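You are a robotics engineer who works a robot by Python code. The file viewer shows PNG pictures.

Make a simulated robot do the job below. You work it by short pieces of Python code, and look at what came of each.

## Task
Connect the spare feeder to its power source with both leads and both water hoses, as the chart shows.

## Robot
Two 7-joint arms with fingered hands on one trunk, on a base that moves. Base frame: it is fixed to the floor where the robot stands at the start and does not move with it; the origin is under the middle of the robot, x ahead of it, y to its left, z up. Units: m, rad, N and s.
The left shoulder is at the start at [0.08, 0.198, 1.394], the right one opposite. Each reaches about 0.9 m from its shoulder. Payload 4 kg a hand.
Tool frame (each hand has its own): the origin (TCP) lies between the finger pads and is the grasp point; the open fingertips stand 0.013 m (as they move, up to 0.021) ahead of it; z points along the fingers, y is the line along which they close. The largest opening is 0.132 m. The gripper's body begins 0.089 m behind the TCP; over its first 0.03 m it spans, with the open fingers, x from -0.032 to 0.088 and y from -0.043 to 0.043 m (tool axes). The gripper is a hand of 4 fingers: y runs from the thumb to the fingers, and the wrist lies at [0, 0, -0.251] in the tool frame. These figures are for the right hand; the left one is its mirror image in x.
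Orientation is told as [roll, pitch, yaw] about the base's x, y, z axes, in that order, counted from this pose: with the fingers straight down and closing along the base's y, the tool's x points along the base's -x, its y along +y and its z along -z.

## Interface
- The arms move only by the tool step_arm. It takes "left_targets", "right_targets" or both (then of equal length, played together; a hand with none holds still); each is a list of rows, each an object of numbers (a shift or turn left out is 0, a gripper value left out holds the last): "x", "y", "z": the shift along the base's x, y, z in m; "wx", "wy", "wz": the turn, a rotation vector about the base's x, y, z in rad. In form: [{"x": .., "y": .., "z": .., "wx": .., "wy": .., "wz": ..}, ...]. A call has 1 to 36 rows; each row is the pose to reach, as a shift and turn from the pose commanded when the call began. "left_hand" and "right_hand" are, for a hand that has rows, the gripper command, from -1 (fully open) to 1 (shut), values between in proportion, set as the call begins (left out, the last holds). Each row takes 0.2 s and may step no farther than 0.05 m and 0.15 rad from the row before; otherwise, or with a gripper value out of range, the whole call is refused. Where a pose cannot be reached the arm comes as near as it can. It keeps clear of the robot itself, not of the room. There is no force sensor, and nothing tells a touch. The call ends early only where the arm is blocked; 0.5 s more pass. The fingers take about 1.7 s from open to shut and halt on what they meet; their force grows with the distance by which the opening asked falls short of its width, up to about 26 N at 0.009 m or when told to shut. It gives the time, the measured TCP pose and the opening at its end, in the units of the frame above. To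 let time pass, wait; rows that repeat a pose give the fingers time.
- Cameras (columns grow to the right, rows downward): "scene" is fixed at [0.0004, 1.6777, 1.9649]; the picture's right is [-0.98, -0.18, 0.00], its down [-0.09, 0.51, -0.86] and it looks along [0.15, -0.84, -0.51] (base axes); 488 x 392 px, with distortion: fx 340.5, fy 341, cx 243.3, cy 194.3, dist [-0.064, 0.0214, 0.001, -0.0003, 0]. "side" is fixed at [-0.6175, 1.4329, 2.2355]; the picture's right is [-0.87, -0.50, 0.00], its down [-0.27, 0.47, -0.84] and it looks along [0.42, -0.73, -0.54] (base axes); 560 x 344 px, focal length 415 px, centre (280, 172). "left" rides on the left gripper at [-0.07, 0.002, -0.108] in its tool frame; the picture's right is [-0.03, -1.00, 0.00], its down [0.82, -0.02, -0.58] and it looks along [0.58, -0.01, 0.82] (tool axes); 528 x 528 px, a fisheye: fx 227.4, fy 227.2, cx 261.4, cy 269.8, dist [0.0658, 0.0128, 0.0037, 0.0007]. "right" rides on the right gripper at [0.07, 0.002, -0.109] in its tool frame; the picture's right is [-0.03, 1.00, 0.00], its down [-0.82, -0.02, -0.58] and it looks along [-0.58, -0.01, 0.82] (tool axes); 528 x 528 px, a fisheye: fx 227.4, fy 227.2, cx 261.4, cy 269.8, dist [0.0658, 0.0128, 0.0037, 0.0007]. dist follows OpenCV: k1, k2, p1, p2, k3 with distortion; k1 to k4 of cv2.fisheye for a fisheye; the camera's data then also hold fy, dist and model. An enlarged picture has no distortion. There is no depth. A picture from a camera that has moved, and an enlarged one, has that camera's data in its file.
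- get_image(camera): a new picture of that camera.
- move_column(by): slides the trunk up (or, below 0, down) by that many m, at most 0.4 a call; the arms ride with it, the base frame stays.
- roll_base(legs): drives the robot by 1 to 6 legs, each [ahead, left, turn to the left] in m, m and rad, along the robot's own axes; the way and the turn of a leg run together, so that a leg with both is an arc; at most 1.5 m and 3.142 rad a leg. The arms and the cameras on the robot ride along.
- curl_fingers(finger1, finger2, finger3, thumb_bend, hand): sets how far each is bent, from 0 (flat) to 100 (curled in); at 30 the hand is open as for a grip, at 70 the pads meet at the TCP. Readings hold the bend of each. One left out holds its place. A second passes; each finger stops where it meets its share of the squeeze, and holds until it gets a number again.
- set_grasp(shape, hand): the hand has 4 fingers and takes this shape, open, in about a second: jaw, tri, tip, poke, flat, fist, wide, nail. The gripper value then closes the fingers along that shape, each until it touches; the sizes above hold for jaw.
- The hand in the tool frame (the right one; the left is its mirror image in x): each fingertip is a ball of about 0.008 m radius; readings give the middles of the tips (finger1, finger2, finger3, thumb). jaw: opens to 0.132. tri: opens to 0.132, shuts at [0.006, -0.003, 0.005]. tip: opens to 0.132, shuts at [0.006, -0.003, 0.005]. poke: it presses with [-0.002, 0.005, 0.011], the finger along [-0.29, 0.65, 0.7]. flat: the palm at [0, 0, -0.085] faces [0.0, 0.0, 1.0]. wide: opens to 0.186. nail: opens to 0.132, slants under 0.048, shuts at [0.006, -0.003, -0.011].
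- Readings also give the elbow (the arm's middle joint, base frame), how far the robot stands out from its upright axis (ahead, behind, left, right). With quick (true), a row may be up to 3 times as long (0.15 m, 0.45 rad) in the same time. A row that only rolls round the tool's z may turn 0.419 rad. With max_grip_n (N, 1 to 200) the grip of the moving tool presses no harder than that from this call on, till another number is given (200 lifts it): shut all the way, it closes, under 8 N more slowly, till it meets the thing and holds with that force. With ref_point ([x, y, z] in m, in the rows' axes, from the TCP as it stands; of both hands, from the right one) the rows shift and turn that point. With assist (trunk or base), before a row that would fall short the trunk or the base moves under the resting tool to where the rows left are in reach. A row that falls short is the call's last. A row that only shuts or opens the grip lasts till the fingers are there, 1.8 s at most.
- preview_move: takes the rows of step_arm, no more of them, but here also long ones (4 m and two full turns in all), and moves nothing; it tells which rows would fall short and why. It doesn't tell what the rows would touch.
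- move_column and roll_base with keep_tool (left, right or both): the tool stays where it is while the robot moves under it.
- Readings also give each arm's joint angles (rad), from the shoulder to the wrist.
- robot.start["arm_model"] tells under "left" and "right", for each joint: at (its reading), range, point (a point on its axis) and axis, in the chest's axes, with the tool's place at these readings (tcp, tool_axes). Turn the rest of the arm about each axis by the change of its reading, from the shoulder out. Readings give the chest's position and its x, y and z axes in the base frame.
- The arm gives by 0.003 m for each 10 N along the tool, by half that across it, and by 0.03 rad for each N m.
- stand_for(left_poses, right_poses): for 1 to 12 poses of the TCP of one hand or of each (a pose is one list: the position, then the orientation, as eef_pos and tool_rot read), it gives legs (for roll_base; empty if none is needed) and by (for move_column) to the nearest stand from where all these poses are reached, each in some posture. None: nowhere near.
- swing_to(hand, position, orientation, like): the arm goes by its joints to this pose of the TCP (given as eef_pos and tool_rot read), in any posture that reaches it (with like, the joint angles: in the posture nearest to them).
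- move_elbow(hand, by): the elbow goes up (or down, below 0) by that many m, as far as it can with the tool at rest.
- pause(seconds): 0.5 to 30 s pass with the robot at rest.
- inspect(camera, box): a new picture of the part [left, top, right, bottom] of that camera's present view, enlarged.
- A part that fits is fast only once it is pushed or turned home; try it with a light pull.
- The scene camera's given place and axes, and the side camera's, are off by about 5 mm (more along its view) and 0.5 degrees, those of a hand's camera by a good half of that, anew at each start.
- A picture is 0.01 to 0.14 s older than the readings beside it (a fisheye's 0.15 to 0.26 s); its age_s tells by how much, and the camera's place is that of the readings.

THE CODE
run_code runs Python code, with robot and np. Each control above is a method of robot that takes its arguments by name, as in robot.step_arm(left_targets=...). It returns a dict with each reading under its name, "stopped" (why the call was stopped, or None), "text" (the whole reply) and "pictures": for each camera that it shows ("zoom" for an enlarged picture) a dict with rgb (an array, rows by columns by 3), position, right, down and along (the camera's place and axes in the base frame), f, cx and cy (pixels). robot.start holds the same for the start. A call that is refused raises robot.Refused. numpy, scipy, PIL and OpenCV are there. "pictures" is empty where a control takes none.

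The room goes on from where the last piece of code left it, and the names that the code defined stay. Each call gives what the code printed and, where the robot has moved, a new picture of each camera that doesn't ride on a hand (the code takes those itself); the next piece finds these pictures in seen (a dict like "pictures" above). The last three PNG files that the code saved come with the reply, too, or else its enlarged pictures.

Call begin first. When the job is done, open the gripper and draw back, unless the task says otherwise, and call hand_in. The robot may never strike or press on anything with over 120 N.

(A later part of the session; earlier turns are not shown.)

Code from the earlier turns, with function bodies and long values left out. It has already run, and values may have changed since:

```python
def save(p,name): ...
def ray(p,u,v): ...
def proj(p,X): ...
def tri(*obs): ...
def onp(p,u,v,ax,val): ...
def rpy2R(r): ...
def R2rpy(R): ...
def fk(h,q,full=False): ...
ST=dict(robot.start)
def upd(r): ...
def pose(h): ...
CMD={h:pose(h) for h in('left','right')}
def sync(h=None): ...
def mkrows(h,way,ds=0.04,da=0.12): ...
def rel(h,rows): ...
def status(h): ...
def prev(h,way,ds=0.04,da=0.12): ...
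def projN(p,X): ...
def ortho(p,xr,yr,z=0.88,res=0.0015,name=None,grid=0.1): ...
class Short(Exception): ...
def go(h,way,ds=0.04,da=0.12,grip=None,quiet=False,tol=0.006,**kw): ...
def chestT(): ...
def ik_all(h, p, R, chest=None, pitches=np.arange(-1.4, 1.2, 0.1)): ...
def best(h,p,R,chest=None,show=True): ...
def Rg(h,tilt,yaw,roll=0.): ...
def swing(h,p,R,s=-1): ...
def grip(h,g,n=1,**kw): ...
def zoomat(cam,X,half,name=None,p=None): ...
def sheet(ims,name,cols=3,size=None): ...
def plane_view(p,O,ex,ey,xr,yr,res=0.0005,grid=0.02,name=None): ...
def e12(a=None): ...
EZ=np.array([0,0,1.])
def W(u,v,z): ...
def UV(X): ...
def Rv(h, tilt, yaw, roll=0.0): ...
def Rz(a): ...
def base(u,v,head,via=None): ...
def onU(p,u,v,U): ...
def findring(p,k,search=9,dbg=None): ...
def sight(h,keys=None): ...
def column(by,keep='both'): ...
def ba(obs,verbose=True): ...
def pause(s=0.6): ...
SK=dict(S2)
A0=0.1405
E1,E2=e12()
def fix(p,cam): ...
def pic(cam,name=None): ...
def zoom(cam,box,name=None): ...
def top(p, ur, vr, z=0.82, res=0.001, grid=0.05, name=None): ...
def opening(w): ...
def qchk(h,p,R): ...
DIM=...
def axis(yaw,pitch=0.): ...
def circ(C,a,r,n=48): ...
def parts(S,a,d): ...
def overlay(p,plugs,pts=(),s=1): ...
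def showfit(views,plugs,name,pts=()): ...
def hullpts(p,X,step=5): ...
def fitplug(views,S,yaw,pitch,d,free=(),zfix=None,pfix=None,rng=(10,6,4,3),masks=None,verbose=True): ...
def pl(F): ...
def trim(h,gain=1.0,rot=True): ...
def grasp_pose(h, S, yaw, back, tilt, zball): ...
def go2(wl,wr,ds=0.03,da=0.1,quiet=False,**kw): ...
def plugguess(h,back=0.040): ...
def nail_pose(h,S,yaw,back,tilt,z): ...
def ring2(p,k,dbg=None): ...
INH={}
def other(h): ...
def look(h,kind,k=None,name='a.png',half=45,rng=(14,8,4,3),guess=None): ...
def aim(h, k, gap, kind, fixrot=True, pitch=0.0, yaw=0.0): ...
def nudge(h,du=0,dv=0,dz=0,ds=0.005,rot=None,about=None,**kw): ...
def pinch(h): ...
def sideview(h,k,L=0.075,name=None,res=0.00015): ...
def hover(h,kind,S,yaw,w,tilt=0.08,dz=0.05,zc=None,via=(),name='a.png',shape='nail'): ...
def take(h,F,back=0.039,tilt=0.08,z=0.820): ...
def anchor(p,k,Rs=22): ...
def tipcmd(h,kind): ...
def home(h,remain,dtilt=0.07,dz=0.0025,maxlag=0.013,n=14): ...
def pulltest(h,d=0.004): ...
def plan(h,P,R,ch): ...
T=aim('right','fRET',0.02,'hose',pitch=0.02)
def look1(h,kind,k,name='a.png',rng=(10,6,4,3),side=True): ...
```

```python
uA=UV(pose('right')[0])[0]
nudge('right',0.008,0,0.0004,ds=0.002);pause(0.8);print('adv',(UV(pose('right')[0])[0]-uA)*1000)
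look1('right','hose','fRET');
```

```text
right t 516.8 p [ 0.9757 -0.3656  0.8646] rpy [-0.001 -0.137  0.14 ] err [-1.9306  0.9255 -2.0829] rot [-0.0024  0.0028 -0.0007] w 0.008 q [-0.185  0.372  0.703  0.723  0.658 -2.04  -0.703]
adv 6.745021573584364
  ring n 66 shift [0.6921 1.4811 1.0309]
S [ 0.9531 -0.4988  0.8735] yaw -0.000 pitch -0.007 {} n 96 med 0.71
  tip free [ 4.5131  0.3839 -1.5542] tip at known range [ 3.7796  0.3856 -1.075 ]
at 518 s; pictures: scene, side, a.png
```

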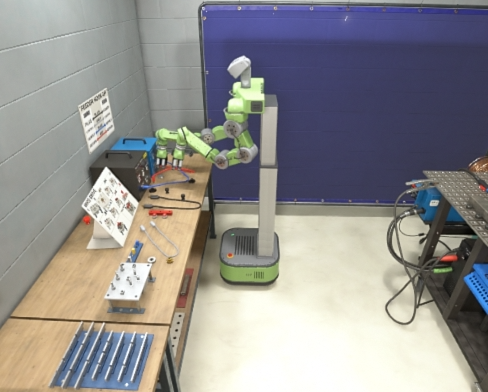

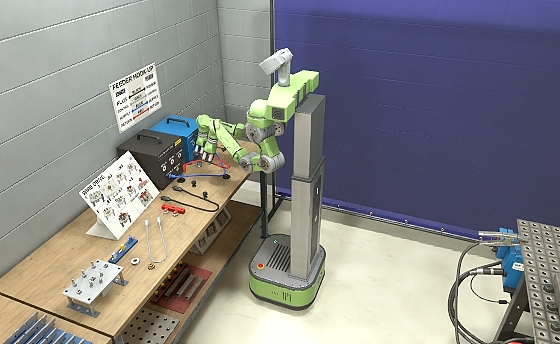

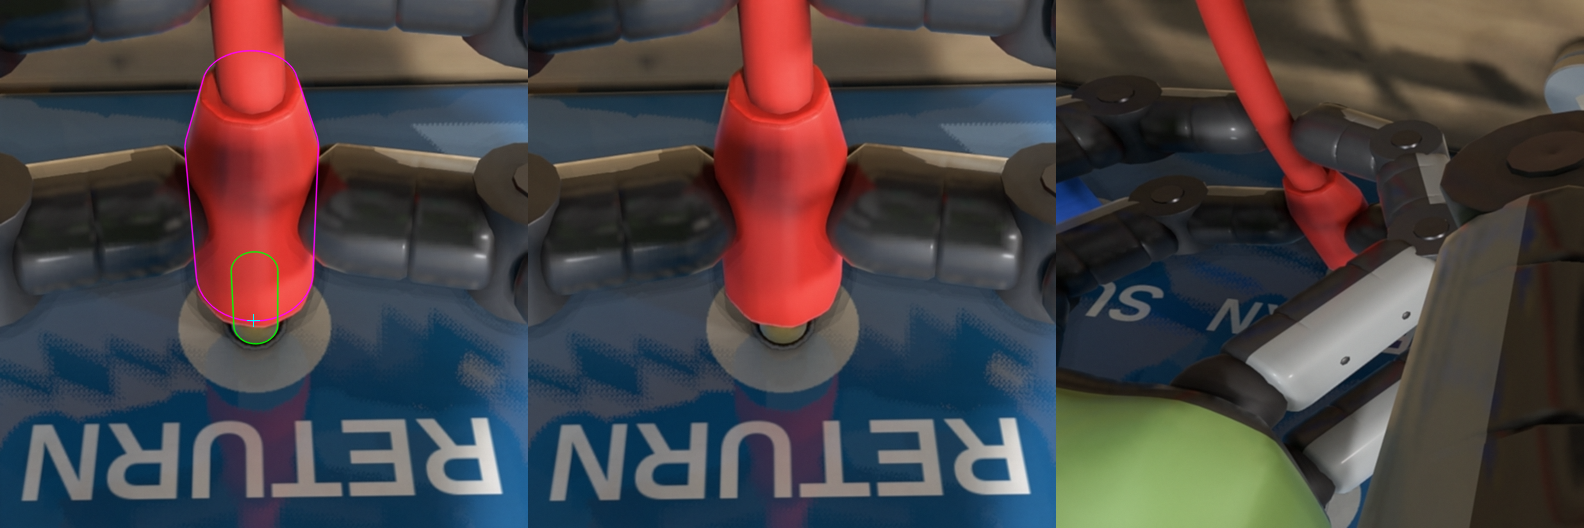

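```python
home('right',0.011,dtilt=0.02,dz=0.001);pause();look1('right','hose','fRET',rng=(14,8,4,3));
```

```text
adv 1.8 lag 2.0 [ 1.7408 -2.5175] 0.008
   adv 2.8 lag 3.0 [ 1.2897 -1.7523] 0.0081
   adv 7.2 lag 0.7 [ 1.0836 -2.2873] 0.0081
   adv 5.8 lag 4.2 [ 1.8877 -3.2224] 0.0081
   adv 6.2 lag 5.8 [ 1.8317 -3.7576] 0.0081
   adv 8.2 lag 5.7 [ 0.8305 -3.2576] 0.0081
   adv 12.1 lag 3.8 [ 0.6805 -3.7576] 0.0081
   adv 13.1 lag 4.9 [ 0.9505 -3.0576] 0.0081
home
  ring n 64 shift [ 0.7684 -0.227   1.0838]
S [ 0.9647 -0.4992  0.8745] yaw 0.001 pitch 0.014 {} n 99 med 0.6
  tip free [16.0755  0.0846 -0.2232] tip at known range [16.8558  0.0856 -0.7129]
at 524 s; pictures: scene, side, a.png
```

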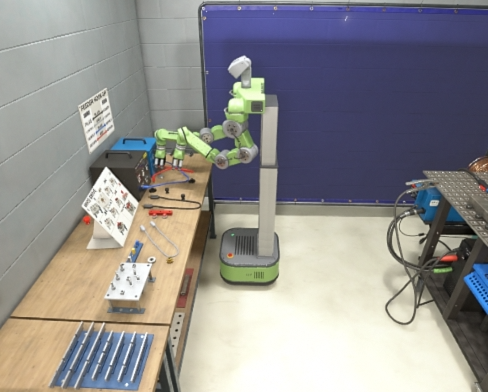

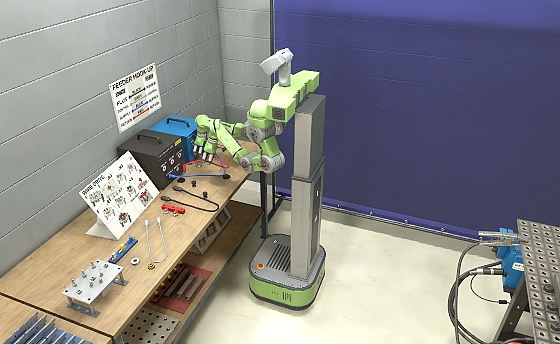

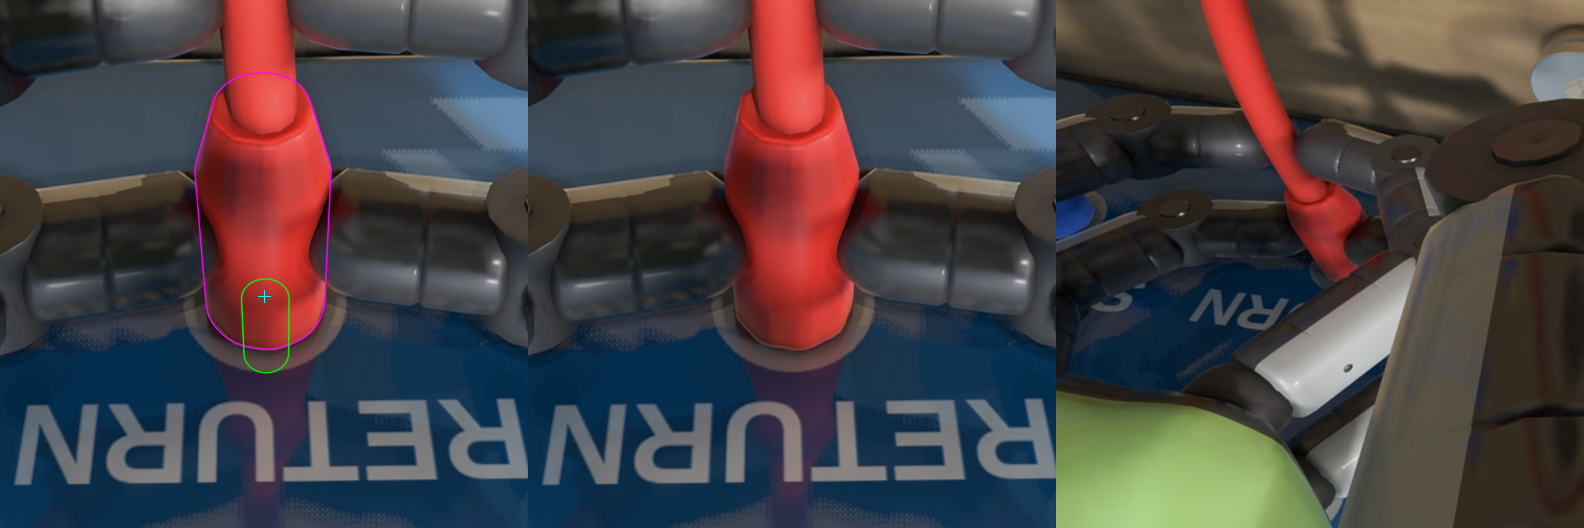

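```python
pulltest('right')
grip('right',opening(0.028),n=2)
nudge('right',-0.012,0,0.04,ds=0.01)
go('right',(W(0.84,-0.52,0.99),Rv('right',0.2,A0+0.3)),ds=0.02,grip=-0.7);pause(0.8)
q=pic('right','a.png');p=pic('left')
a=top(q,(0.6,0.97),(-0.62,-0.15),z=0.835,res=0.0007);b=top(p,(0.6,0.97),(-0.62,-0.15),z=0.835,res=0.0007);sheet([a,b],'b.png',2)
zoomat('right',SK['fRET']-E1*0.02-E2*0.03,55,'c.png');
```

```text
pull: hand moved 1.0 of 4.0
right grip 0.5757575757575757 w 0.0292 bend [67.0, 66.0, 66.0, 51.0] tips [[0.018, 0.0224, -0.0108], [-0.0183, 0.0234, -0.0116], [-0.0186, -0.0237, -0.0111], [0.0175, -0.0222, -0.011]]
right t 529.7 p [ 0.9758 -0.3646  0.9026] rpy [ 0.005 -0.158  0.145] err [-1.3182  0.9805 -1.6   ] rot [0.0036 0.0026 0.0052] w 0.0289 q [-0.188  0.344  0.806  0.731  0.712 -2.138 -0.653]
right t 531.5 p [ 0.9047 -0.3957  0.9883] rpy [ 0.002 -0.2    0.439] err [ 0.1574  1.5439 -1.7   ] rot [ 0.0018  0.0008 -0.0011] w 0.1109 q [-0.147 -0.04   1.279  0.925  1.077 -2.574 -0.665]
at 532 s; pictures: scene, side, a.png, b.png, c.png
```

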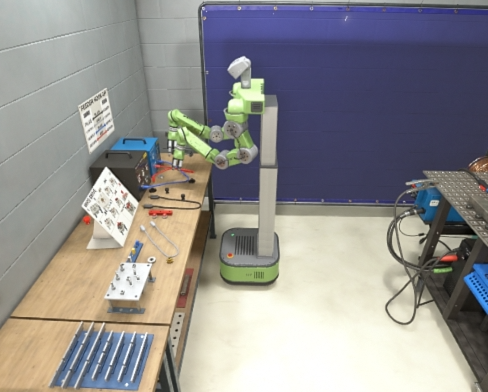

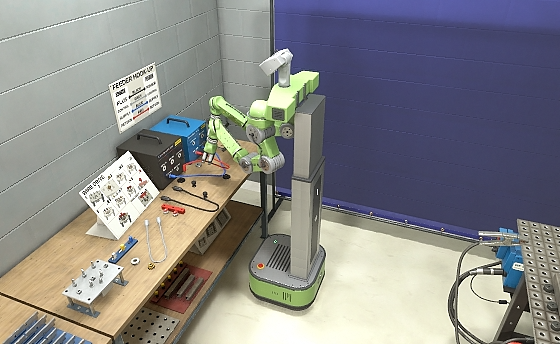

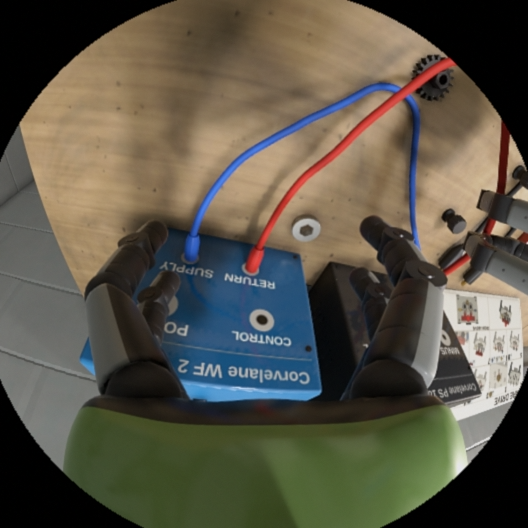

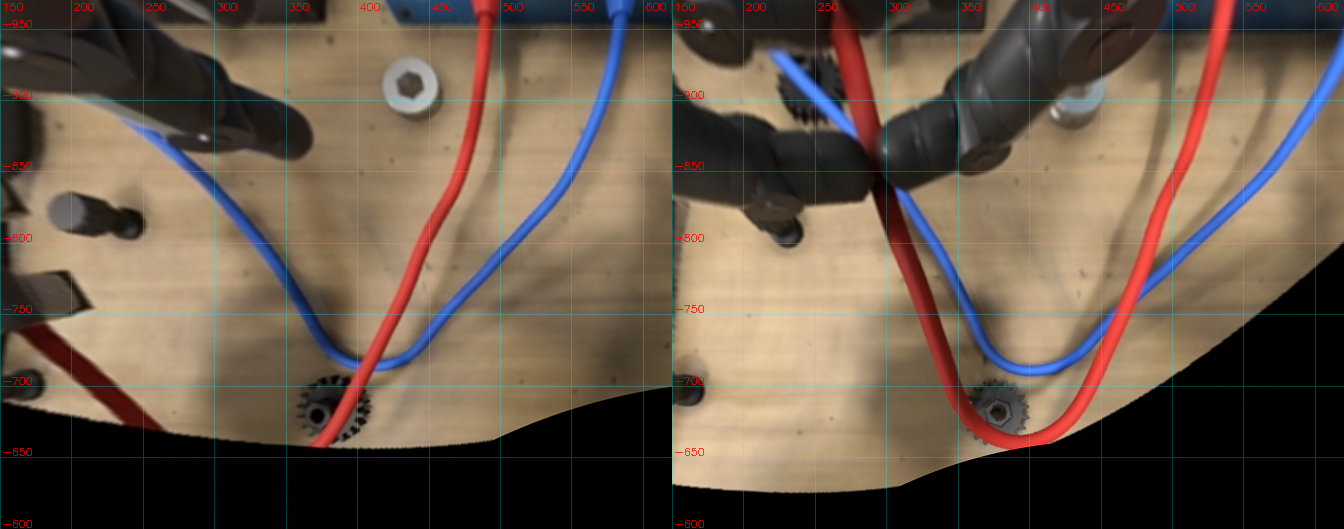

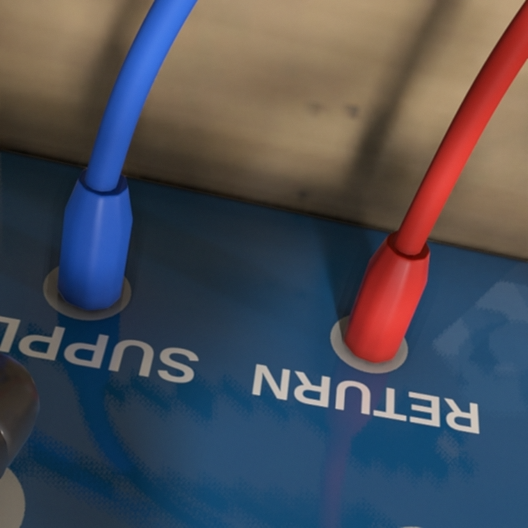

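```python
go('right',(W(0.83,-0.60,0.97),Rv('right',0.45,A0+0.9)),ds=0.025)
go('left',(W(0.738,-0.335,0.93),Rv('left',0.2,A0-0.33)),ds=0.012,da=0.05);pause(1.5)
p=pic('left','a.png');q=pic('right','b.png');zoom('scene',[130,140,210,210],'c.png');
```

```text
right t 534.7 p [ 0.9049 -0.4768  0.9681] rpy [ 0.001 -0.45   1.042] err [-0.9442  1.056  -1.9   ] rot [0.0005 0.0008 0.0019] w 0.1109 q [ 0.213 -0.124  1.103  1.187  1.405 -2.487 -1.51 ]
left t 538.1 p [ 0.7778 -0.2292  0.9286] rpy [0.006 0.2   2.954] err [ 0.1594 -0.8493 -1.4   ] rot [-0.0058  0.0011  0.0007] w 0.0 q [-0.333 -0.501  1.363  1.232  0.932 -2.424 -0.637]
at 540 s; pictures: scene, side, a.png, b.png, c.png
```

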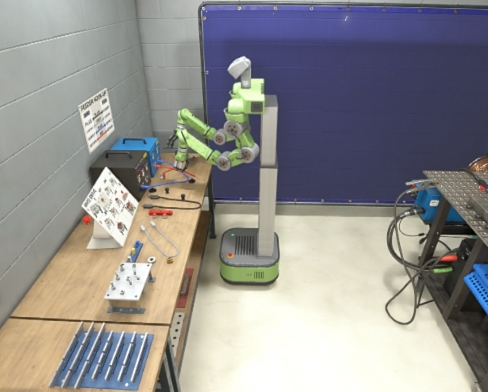

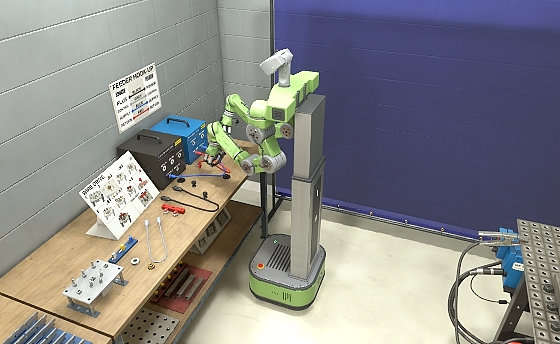

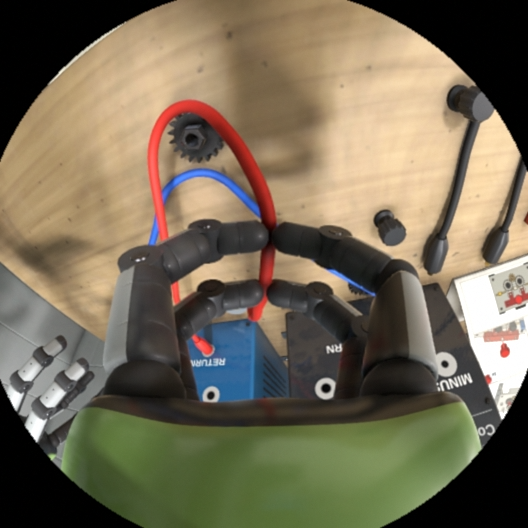

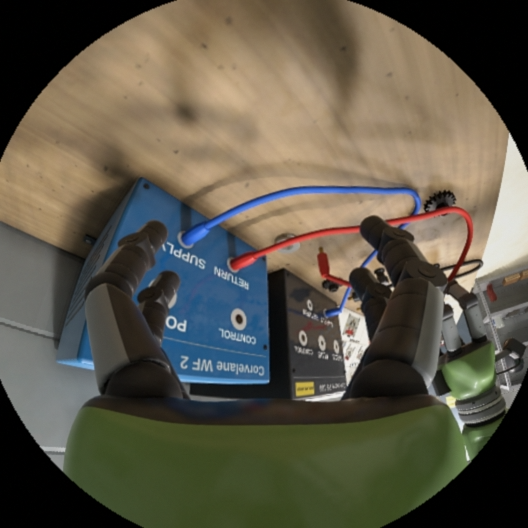

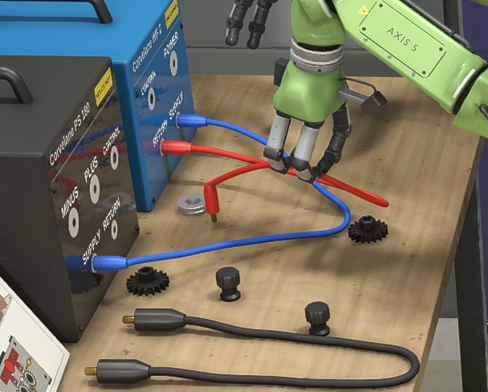

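```python
J,e=tri((p,255,318),(q,325,274));print('joint',UV(J),e)
o,d=ray(q,320,246);t=(J[:2]-o[:2])@d[:2]/(d[:2]@d[:2]);print('pin',UV(o+d*t))
print('apex',UV(tri((p,190,105),(q,462,213))[0]),tri((p,190,105),(q,462,213))[1])
print('gear',UV(tri((p,193,137),(q,442,207))[0]))
```

```text
joint [ 0.877  -0.3902  0.8788] [0.001 0.001]
pin [ 0.8771 -0.3902  0.8256]
apex [ 0.6566 -0.3655  0.8482] [0.0003 0.0003]
gear [ 0.681  -0.3784  0.8347]
at 540 s; pictures: none, as the robot has not moved
```

```python
column(0.06)
p0=CMD['left'][0];a=axis(-0.33);p0=p0+W(0.006,0,0)
way=[]
for t in(0,0.3,0.6,0.9,1.2,1.5):
    f=1-np.cos(t);way.append((p0-a*0.045*np.sin(t)-EZ*(0.006+0.022*f),Rv('left',0.2-0.2*f,A0-0.33)))
way.append((way[-1][0]-a*0.008-EZ*0.004,Rv('left',0.0,A0-0.33)))
qchk('left',*way[-1])
go('left',way,ds=0.006,da=0.03);pause(0.8)
p=pic('left','a.png');q=pic('right','b.png');zoom('scene',[130,140,210,210],'c.png');
```

```text
None [0.3326, -0.3573, 1.2959]
left {1: (0.27, array([-0.33, -0.54,  1.36,  1.15,  2.09,  2.59,  0.51])), -1: (0.27, array([-0.33, -0.54,  1.36,  1.15,  1.05, -2.59, -0.52]))}
left t 546.3 p [ 0.7319 -0.2174  0.8988] rpy [0.001 0.004 2.95 ] err [-0.1004 -0.8025  1.5438] rot [-0.0017 -0.0037 -0.0021] w 0.0 q [-0.328 -0.593  1.45   1.077  0.984 -2.498 -0.592]
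at 547 s; pictures: scene, side, a.png, b.png, c.png
```

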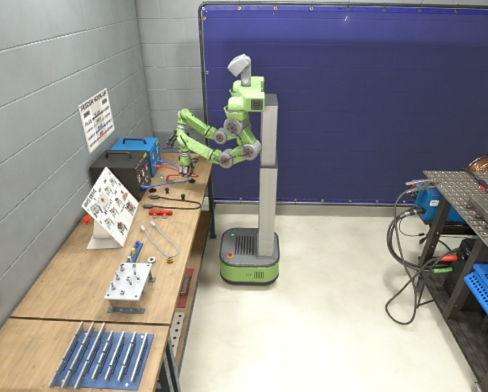

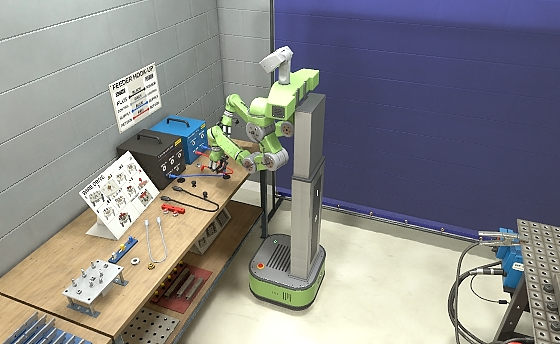

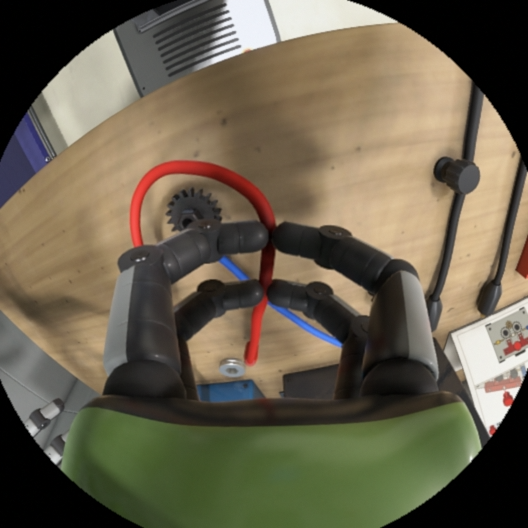

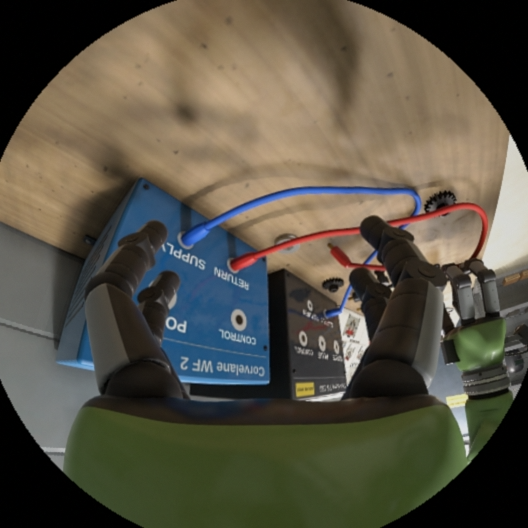

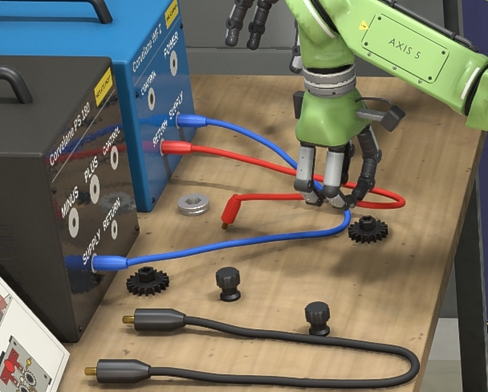

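```python
p0=CMD['left'][0]
way=[(p0+a*0.002-EZ*0.012,Rv('left',-0.05,A0-0.33)),(p0+a*0.006-EZ*0.024,Rv('left',-0.12,A0-0.33))]
qchk('left',*way[-1])
go('left',way,ds=0.005,da=0.02);pause(0.8)
p=pic('left','a.png');q=pic('right','b.png');zoom('scene',[130,140,210,210],'c.png');
```

```text
left {1: (0.23, array([-0.33, -0.4 ,  1.31,  0.95,  2.05,  2.64,  0.47])), -1: (0.23, array([-0.33, -0.4 ,  1.31,  0.95,  1.09, -2.64, -0.48]))}
left t 549.1 p [ 0.7384 -0.2178  0.8737] rpy [-0.006 -0.122  2.953] err [ 0.507  -0.0723  0.4438] rot [0.0062 0.0008 0.0002] w 0.0 q [-0.332 -0.44   1.419  0.853  1.018 -2.548 -0.548]
at 550 s; pictures: scene, side, a.png, b.png, c.png
```

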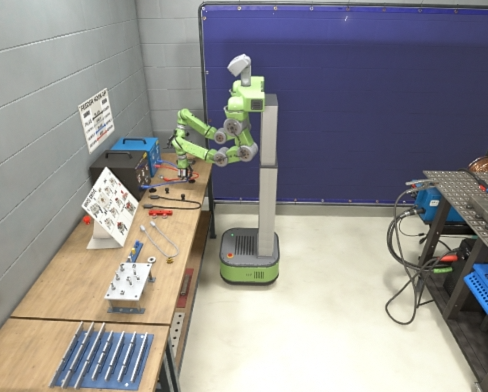

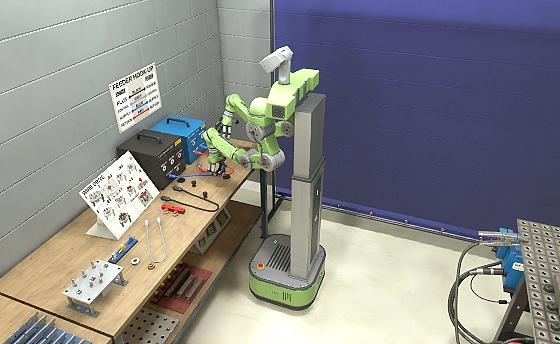

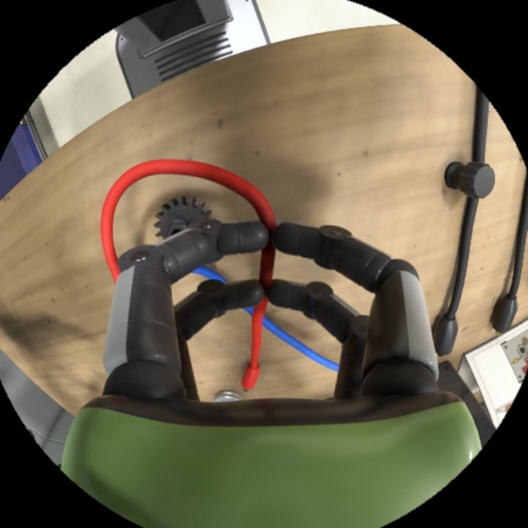

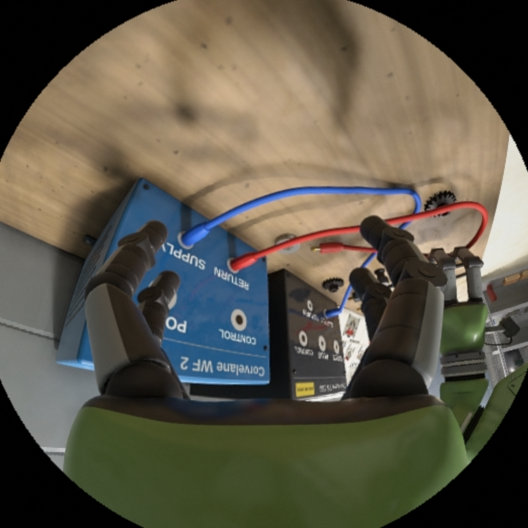

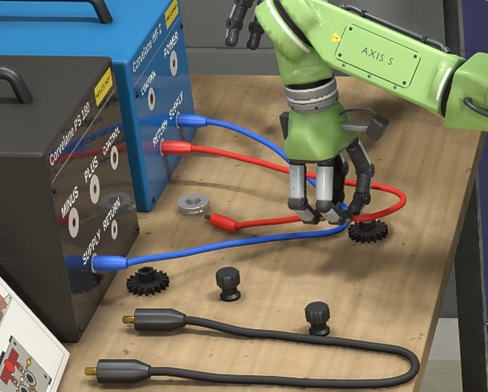

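```python
J,e=tri((p,255,364),(q,342,247));print('joint',UV(J),e);Tp,e=tri((p,248,388),(q,311,249));print('tip',UV(Tp),e)
aa=(Tp-J)/np.linalg.norm(Tp-J);S=J+aa*0.038
v1=zoomat('left',S,44);v2=zoomat('right',S,44)
F=fitplug([v1,v2],S,np.arctan2(aa@E2,aa@E1),np.arcsin(aa[2]),DIM['hose'],rng=(16,10,5,3));showfit([v1,v2],[pl(F)],'a.png')
```

```text
joint [ 0.8445 -0.3722  0.8268] [0.001 0.001]
tip [ 0.8901 -0.397   0.8252] [0.0002 0.0002]
S [ 0.876  -0.3924  0.8277] yaw -0.538 pitch -0.002 {} n 244 med 0.37
at 550 s; pictures: a.png
```

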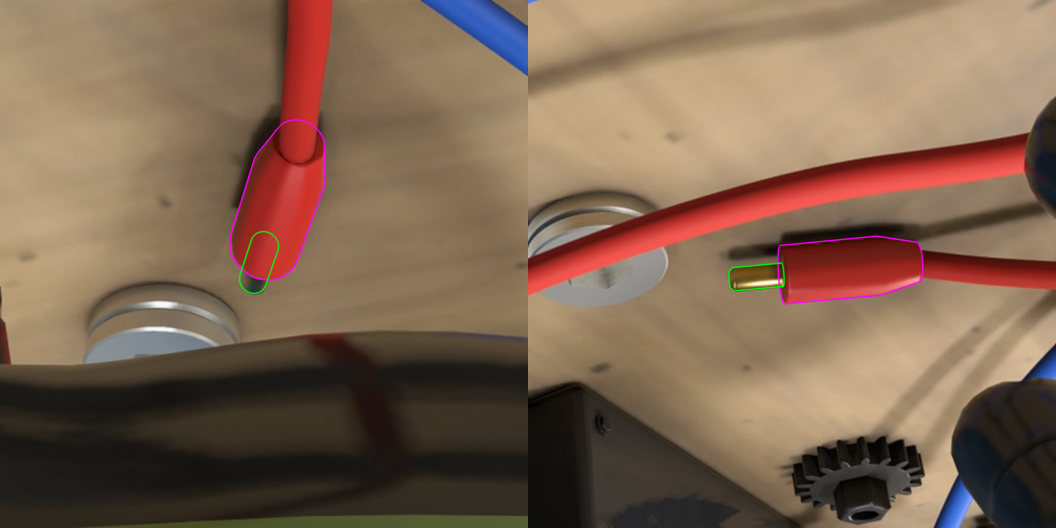

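```python
p0=CMD['left'][0]
go('left',(p0-a*0.002+EZ*0.010,Rv('left',-0.05,A0-0.33)),ds=0.004,da=0.02);pause(0.8)
v1=zoomat('left',F[0],44);v2=zoomat('right',F[0],44)
best_=None
F2=fitplug([v1,v2],F[0]+EZ*0.003,F[1],-0.3,DIM['hose'],rng=(30,20,10,5,3));showfit([v1,v2],[pl(F2)],'a.png')
```

```text
left t 551.4 p [ 0.7376 -0.2183  0.8842] rpy [-0.005 -0.05   2.957] err [ 1.6712 -0.949   0.9438] rot [ 0.0049 -0.0009  0.0047] w 0.0 q [-0.333 -0.522  1.429  0.974  0.983 -2.505 -0.579]
S [ 0.8698 -0.3913  0.8293] yaw -0.492 pitch -0.235 {} n 118 med 0.75
at 552 s; pictures: scene, side, a.png
```

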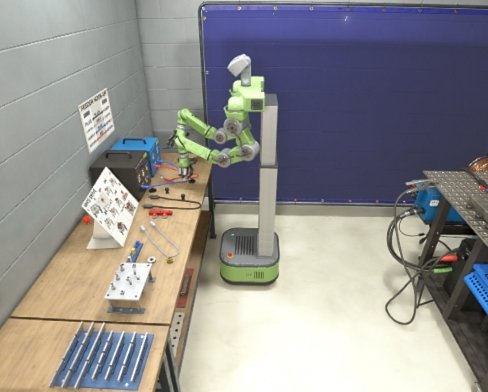

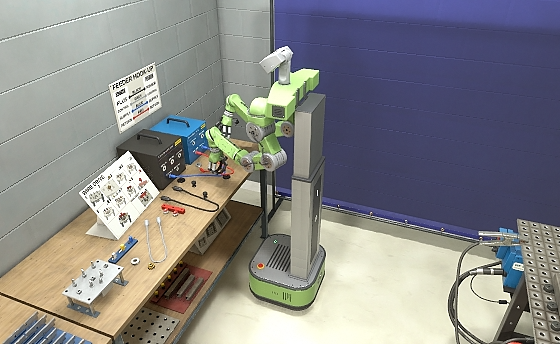

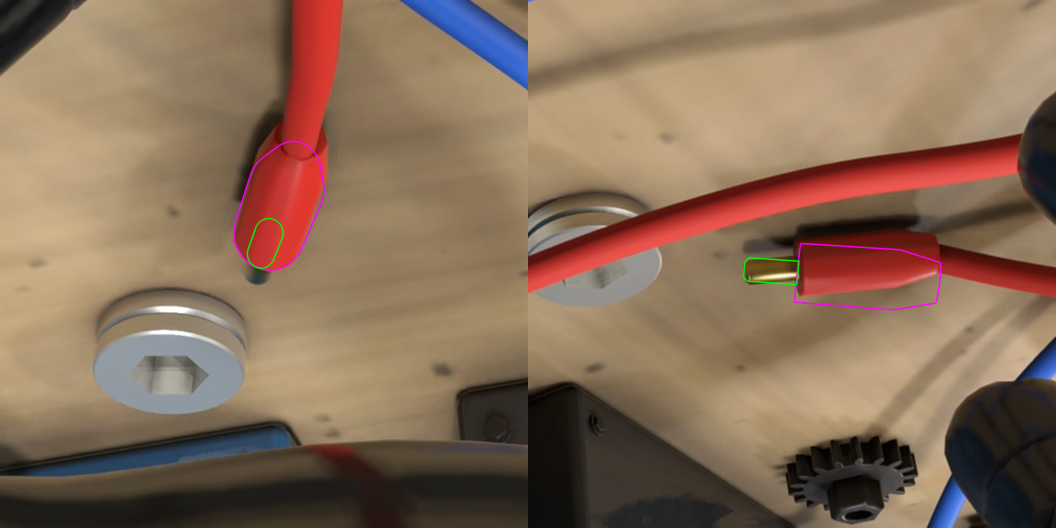

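```python
p0=CMD['left'][0]
go('left',(p0+a*0.002+EZ*0.002,Rv('left',0.06,A0-0.33)),ds=0.004,da=0.02);pause(0.8)
v1=zoomat('left',F[0],44);v2=zoomat('right',F[0],44);sheet([v1,v2],'a.png',2)
```

```text
left t 553.8 p [ 0.7382 -0.2178  0.885 ] rpy [-0.001  0.052  2.954] err [ 0.307  -0.0723 -0.2562] rot [0.0025 0.0077 0.002 ] w 0.0 q [-0.33  -0.592  1.372  1.15   0.902 -2.391 -0.668]
at 555 s; pictures: scene, side, a.png
```

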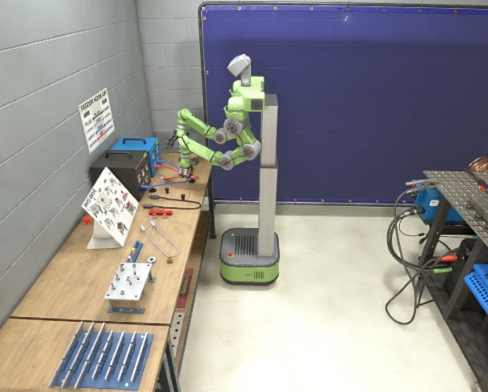

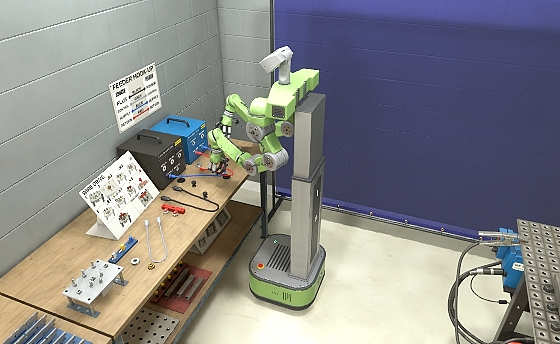

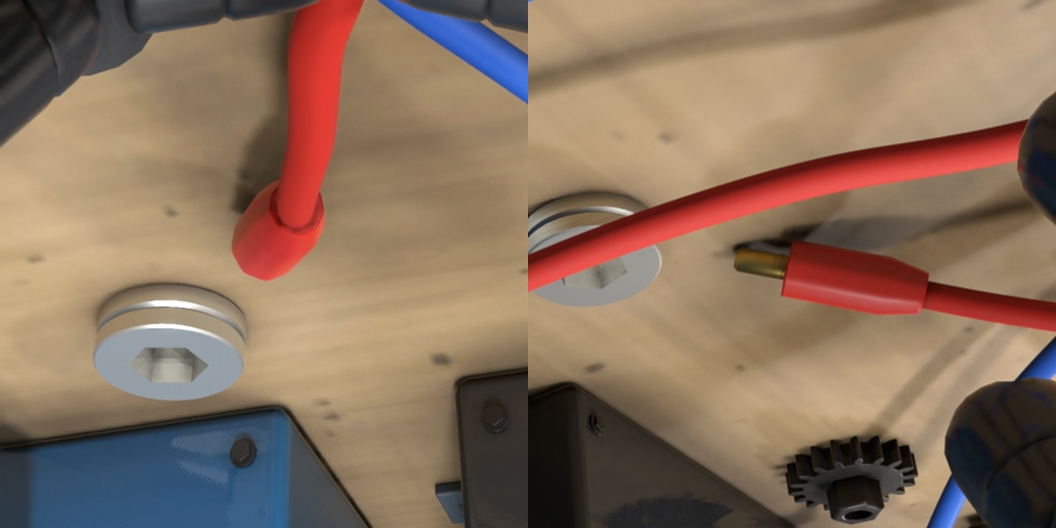

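```python
J,e=tri((v1,299,207),(v2,924-528,293));print(UV(J),e)
o,d=ray(v2,735-528,261);Tp=o+d*((0.8235-o[2])/d[2]);print(UV(Tp),np.linalg.norm(Tp-J))
F2=fitplug([v1,v2],J+axis(-0.52,-0.33)*0.038,-0.52,-0.33,DIM['hose'],rng=(12,8,5,3));showfit([v1,v2],[pl(F2)],'a.png')
def air_pose(h,F,relp,back=0.039,zt=-0.011):
    # front pair's centres on the plug's axis; relp: nose-down of the plug in the hand
    a=axis(F[1],F[2]);R=Rv(h,F[2]+relp,A0+F[1]);C=F[0]-a*(back-0.018)
    fx=-0.018 if h=='right' else 0.018
    return C-R@np.array([fx,0,zt]),R
pg,Rq=air_pose('right',F2,0.12);print(UV(pg),UV(pg+Rq@np.array([-0.018,0,-0.011])))
prev('right',[(W(0.86,-0.47,0.95),Rv('right',0.0,A0-0.3)),(pg+EZ*0.06,Rq),(pg,Rq)])
```

```text
[ 0.8417 -0.3745  0.8411] [0.0009 0.0009]
[ 0.8842 -0.4004  0.8235] 0.052782283506542356
S [ 0.872  -0.3929  0.8277] yaw -0.537 pitch -0.343 {} n 180 med 0.26
[ 0.8378 -0.3726  0.828 ] [ 0.855  -0.3828  0.8347]
every row is in reach
right fingertips at the last pose, as now bent (base frame): [[0.889, -0.186, 0.827], [0.921, -0.2, 0.819], [0.872, -0.318, 0.82], [0.84, -0.304, 0.828]]
at 555 s; pictures: scene, side, a.png
```

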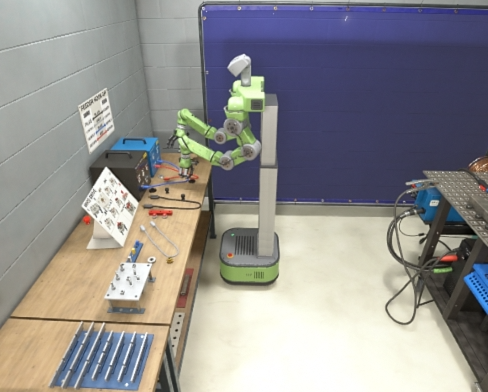

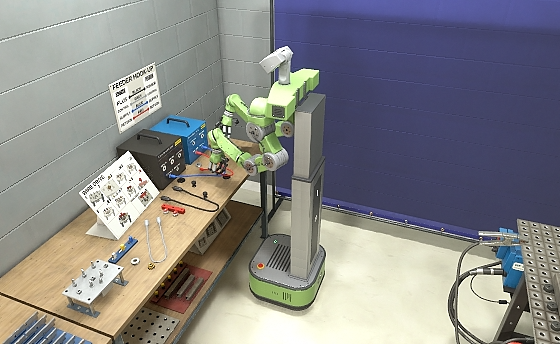

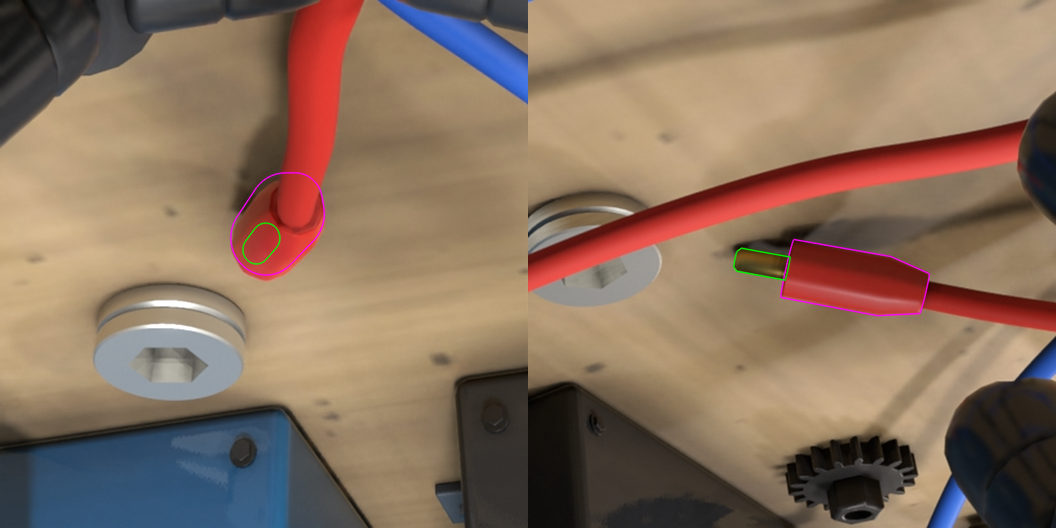

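```python
go('right',[(W(0.86,-0.47,0.95),Rv('right',0.0,A0-0.3)),(pg+EZ*0.07,Rq)],grip=opening(0.028),ds=0.025)
go('right',(pg+EZ*0.025,Rq),ds=0.012);trim('right');pause(0.8)
v3=zoomat('right',F2[0]-axis(F2[1],F2[2])*0.015,55)
F3=fitplug([v3,v2],F2[0],F2[1],F2[2],DIM['hose'],rng=(14,8,5,3));sheet([overlay(v3,[pl(F3)]),pic('right')],'a.png',2)
```

```text
right t 559.2 p [ 0.8811 -0.2513  0.8987] rpy [-0.006  0.223 -0.394] err [-0.6309  0.2854  0.7295] rot [-0.0053  0.0025  0.0043] w 0.0291 q [-0.358  0.517  0.883  0.26   0.986 -2.258  0.162]
right t 560.7 p [ 0.8809 -0.2523  0.8545] rpy [-0.006  0.223 -0.394] err [-0.8309 -0.7146  1.5295] rot [-0.0053  0.0025  0.0043] w 0.0291 q [-0.356  0.534  0.74   0.305  0.906 -2.133  0.068]
right t 561.3 p [ 0.8818 -0.2526  0.8516] rpy [ 0.002  0.226 -0.403] err [ 0.0691 -1.0146 -1.3705] rot [ 0.003   0.0022 -0.0065] w 0.0291 q [-0.353  0.534  0.737  0.307  0.908 -2.122  0.066]
S [ 0.8721 -0.3928  0.8275] yaw -0.537 pitch -0.338 {} n 304 med 0.36
at 562 s; pictures: scene, side, a.png
```

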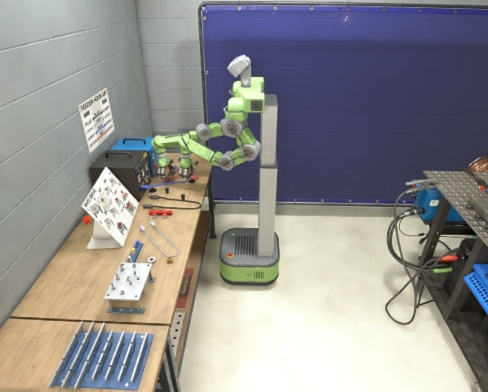

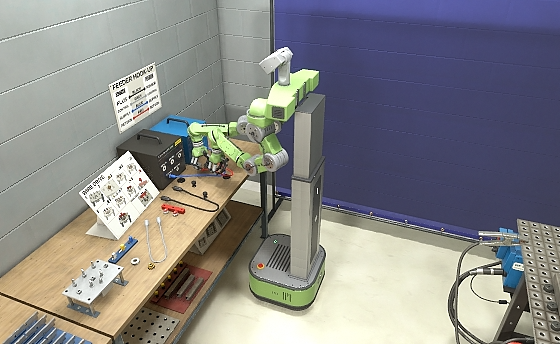

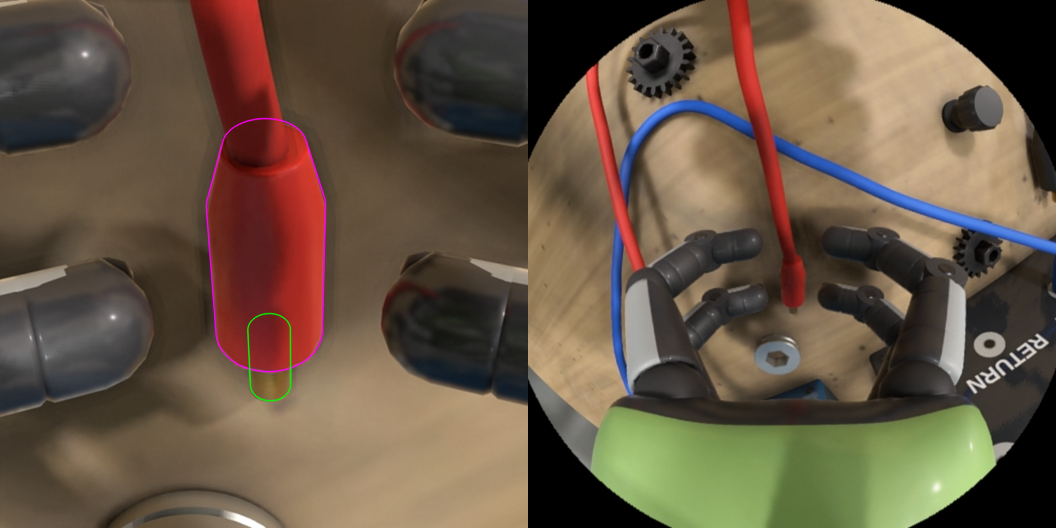

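```python
pg,Rq=air_pose('right',F3,0.12);pg=pg+EZ*0.001
go('right',(pg,Rq),ds=0.005);grip('right',1.0);pause(0.6);zA=zoomat('right',pg+EZ*0.01,60)
INH['right']=(Rq.T@(F3[0]-pg),Rq.T@axis(F3[1],F3[2]));print(INH['right'])
go2((CMD['left'][0]+EZ*0.015,None),(pg+EZ*0.045,Rq),ds=0.008)
grip('left',opening(0.035),n=2)
p,R=CMD['left'];go('left',[(p+EZ*0.05,Rv('left',0.2,A0-0.33)),(W(0.76,-0.16,0.98),Rv('left',0.4,A0-0.8))],ds=0.02);pause(0.6)
zB=zoomat('right',CMD['right'][0]+EZ*0.01,60);sheet([zA,zB],'a.png',2);print(ST['right_fingertips']);pic('left','b.png');zoom('scene',[130,140,210,210],'c.png');
```

```text
right t 563.6 p [ 0.8831 -0.252   0.8283] rpy [ 0.006  0.222 -0.399] err [ 1.2663 -0.6003 -0.3647] rot [ 0.0069  0.0014 -0.0037] w 0.0291 q [-0.353  0.553  0.651  0.325  0.86  -2.044  0.012]
right grip 1.0 w 0.005 bend [78.0, 73.0, 73.0, 88.0] tips [[0.0175, 0.0015, -0.0127], [-0.0178, 0.0118, -0.0127], [-0.0178, -0.0127, -0.0118], [0.0181, -0.0064, -0.0143]]
(array([-0.0391, -0.    , -0.0075]), array([-0.9928, -0.    ,  0.1197]))
left t 568.0 p [ 0.738  -0.2161  0.9004] rpy [0.    0.055 2.954] err [0.107  1.6277 0.1438] rot [0.0009 0.0049 0.0019] w 0.0 q [-0.33  -0.62   1.447  1.136  0.946 -2.45  -0.625]
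right t 568.0 p [ 0.8833 -0.2529  0.8717] rpy [ 0.006  0.222 -0.399] err [ 1.4663 -1.5003 -1.9647] rot [ 0.0069  0.0014 -0.0037] w 0.0016 q [-0.353  0.517  0.815  0.281  0.937 -2.171  0.101]
left grip 0.4696969696969697 w 0.0358 bend [64.0, 64.0, 64.0, 49.0] tips [[-0.0186, 0.0251, -0.0115], [0.0192, 0.0248, -0.0097], [0.0171, -0.0259, -0.0112], [-0.0182, -0.0247, -0.0108]]
left t 572.9 p [ 0.775  -0.0521  0.9804] rpy [-0.001  0.402  2.48 ] err [ 0.0829 -0.1057  0.4   ] rot [-0.0005 -0.0021 -0.0017] w 0.0358 q [ 0.323 -0.503  1.442  1.215  1.395 -2.527 -1.51 ]
[[0.018, 0.0011, -0.0106], [-0.0181, 0.0133, -0.0129], [-0.0178, -0.0127, -0.0118], [0.0193, -0.0059, -0.0124]]
at 574 s; pictures: scene, side, a.png, b.png, c.png
```

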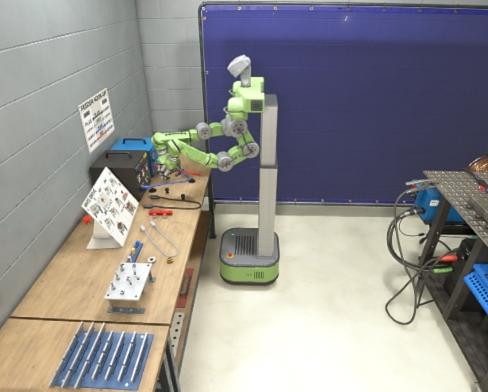

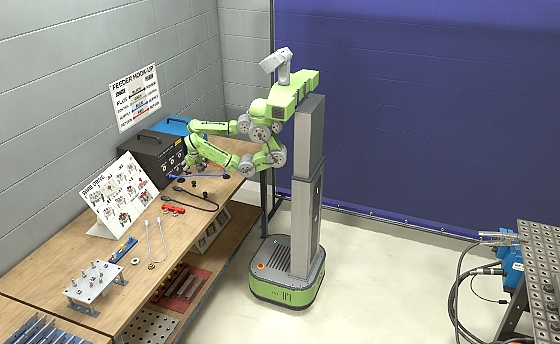

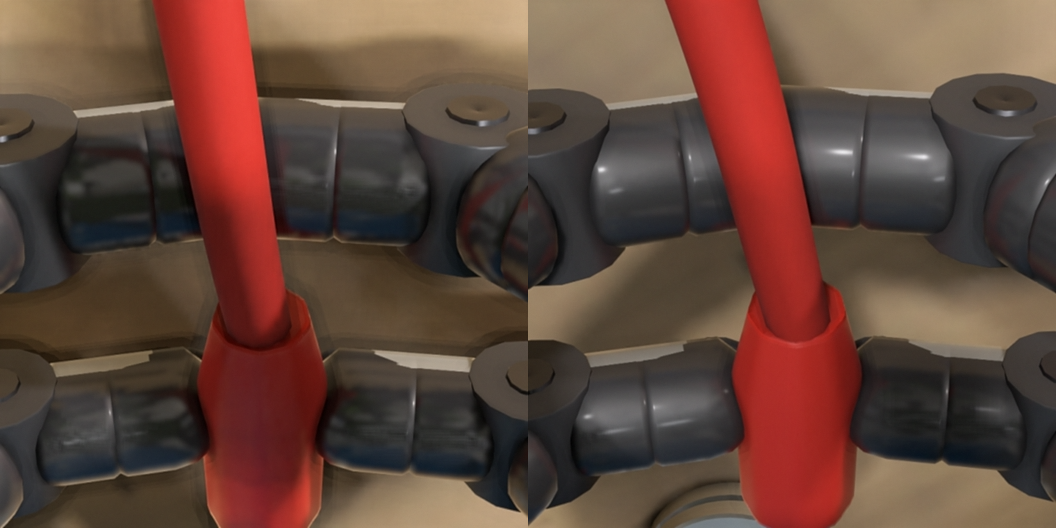

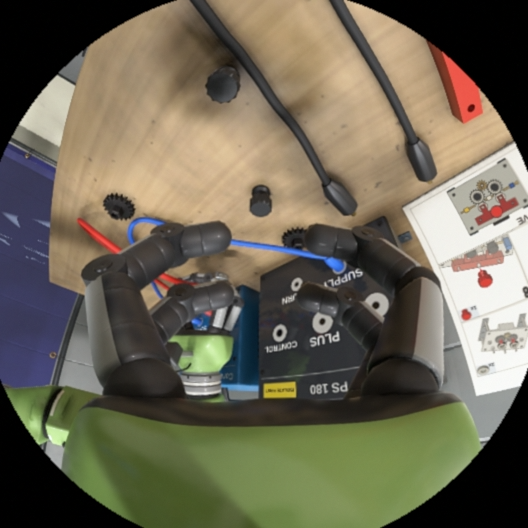

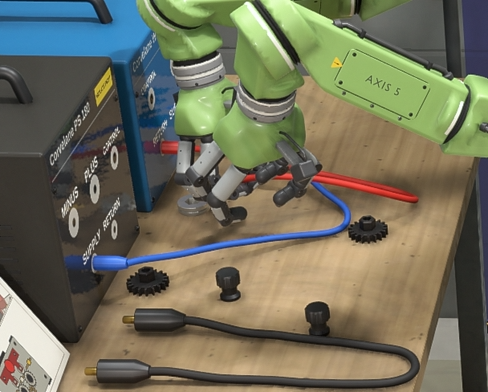

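```python
go('right',(W(0.86,-0.37,0.895),Rv('right',0.12,A0+0.1)),ds=0.01,da=0.05)
r=upd(robot.roll_base(legs=[[0.0,0.15,0.0]],keep_tool='right'));print(r['text'].split('time:')[0],r['stopped'],UV(np.array(r['chest position'])));sync();status('right');status('left')
T=aim('right','sRET',0.014,'hose',pitch=0.0);print(UV(T[0]),R2rpy(T[1]))
go('right',[(W(0.89,-0.33,0.895),T[1]),(T[0]+EZ*0.025,T[1])],ds=0.01)
go('left',(W(0.885,-0.135,0.955),Rv('left',0.55,A0-1.55)),grip=opening(0.09),ds=0.025);pause(0.8)
pic('right','a.png');pic('left','b.png');
```

```text
right t 577.0 p [ 0.9035 -0.2459  0.8937] rpy [ 0.004 -0.117  0.242] err [ 0.1602  0.0212 -1.3   ] rot [0.0031 0.0039 0.002 ] w 0.0003 q [-0.44   0.297  0.883  0.665  0.709 -2.147 -0.494]
 None [ 0.2798 -0.2496  1.2884]
right t 580.5 p [ 0.9042 -0.2479  0.8931] rpy [ 0.005 -0.12   0.238] err [0. 0. 0.] rot [0. 0. 0.] w 0.0003 q [-0.15   0.073  1.031  0.803  0.801 -2.241 -0.716]
left t 580.5 p [0.7554 0.0951 0.9799] rpy [-0.002  0.4    2.481] err [0. 0. 0.] rot [0. 0. 0.] w 0.0358 q [ 0.321 -0.501  1.454  1.204  1.398 -2.536 -1.499]
[ 0.8966 -0.2793  0.8628] [ 0.005  -0.12    0.1399]
right t 583.3 p [ 0.9273 -0.1506  0.8887] rpy [ 0.001 -0.117  0.144] err [0.3952 0.3747 0.9067] rot [-0.0044  0.0024  0.0036] w 0.0003 q [-0.321  0.375  0.827  0.597  0.667 -2.077 -0.555]
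left t 585.4 p [ 0.8954 -0.0106  0.955 ] rpy [0.009 0.55  1.729] err [ 0.2155 -0.8641  0.    ] rot [-0.0012  0.0076 -0.0078] w 0.0881 q [ 0.091  0.339  0.887  0.675  1.51  -2.428 -2.098]
at 586 s; pictures: scene, side, a.png, b.png
```

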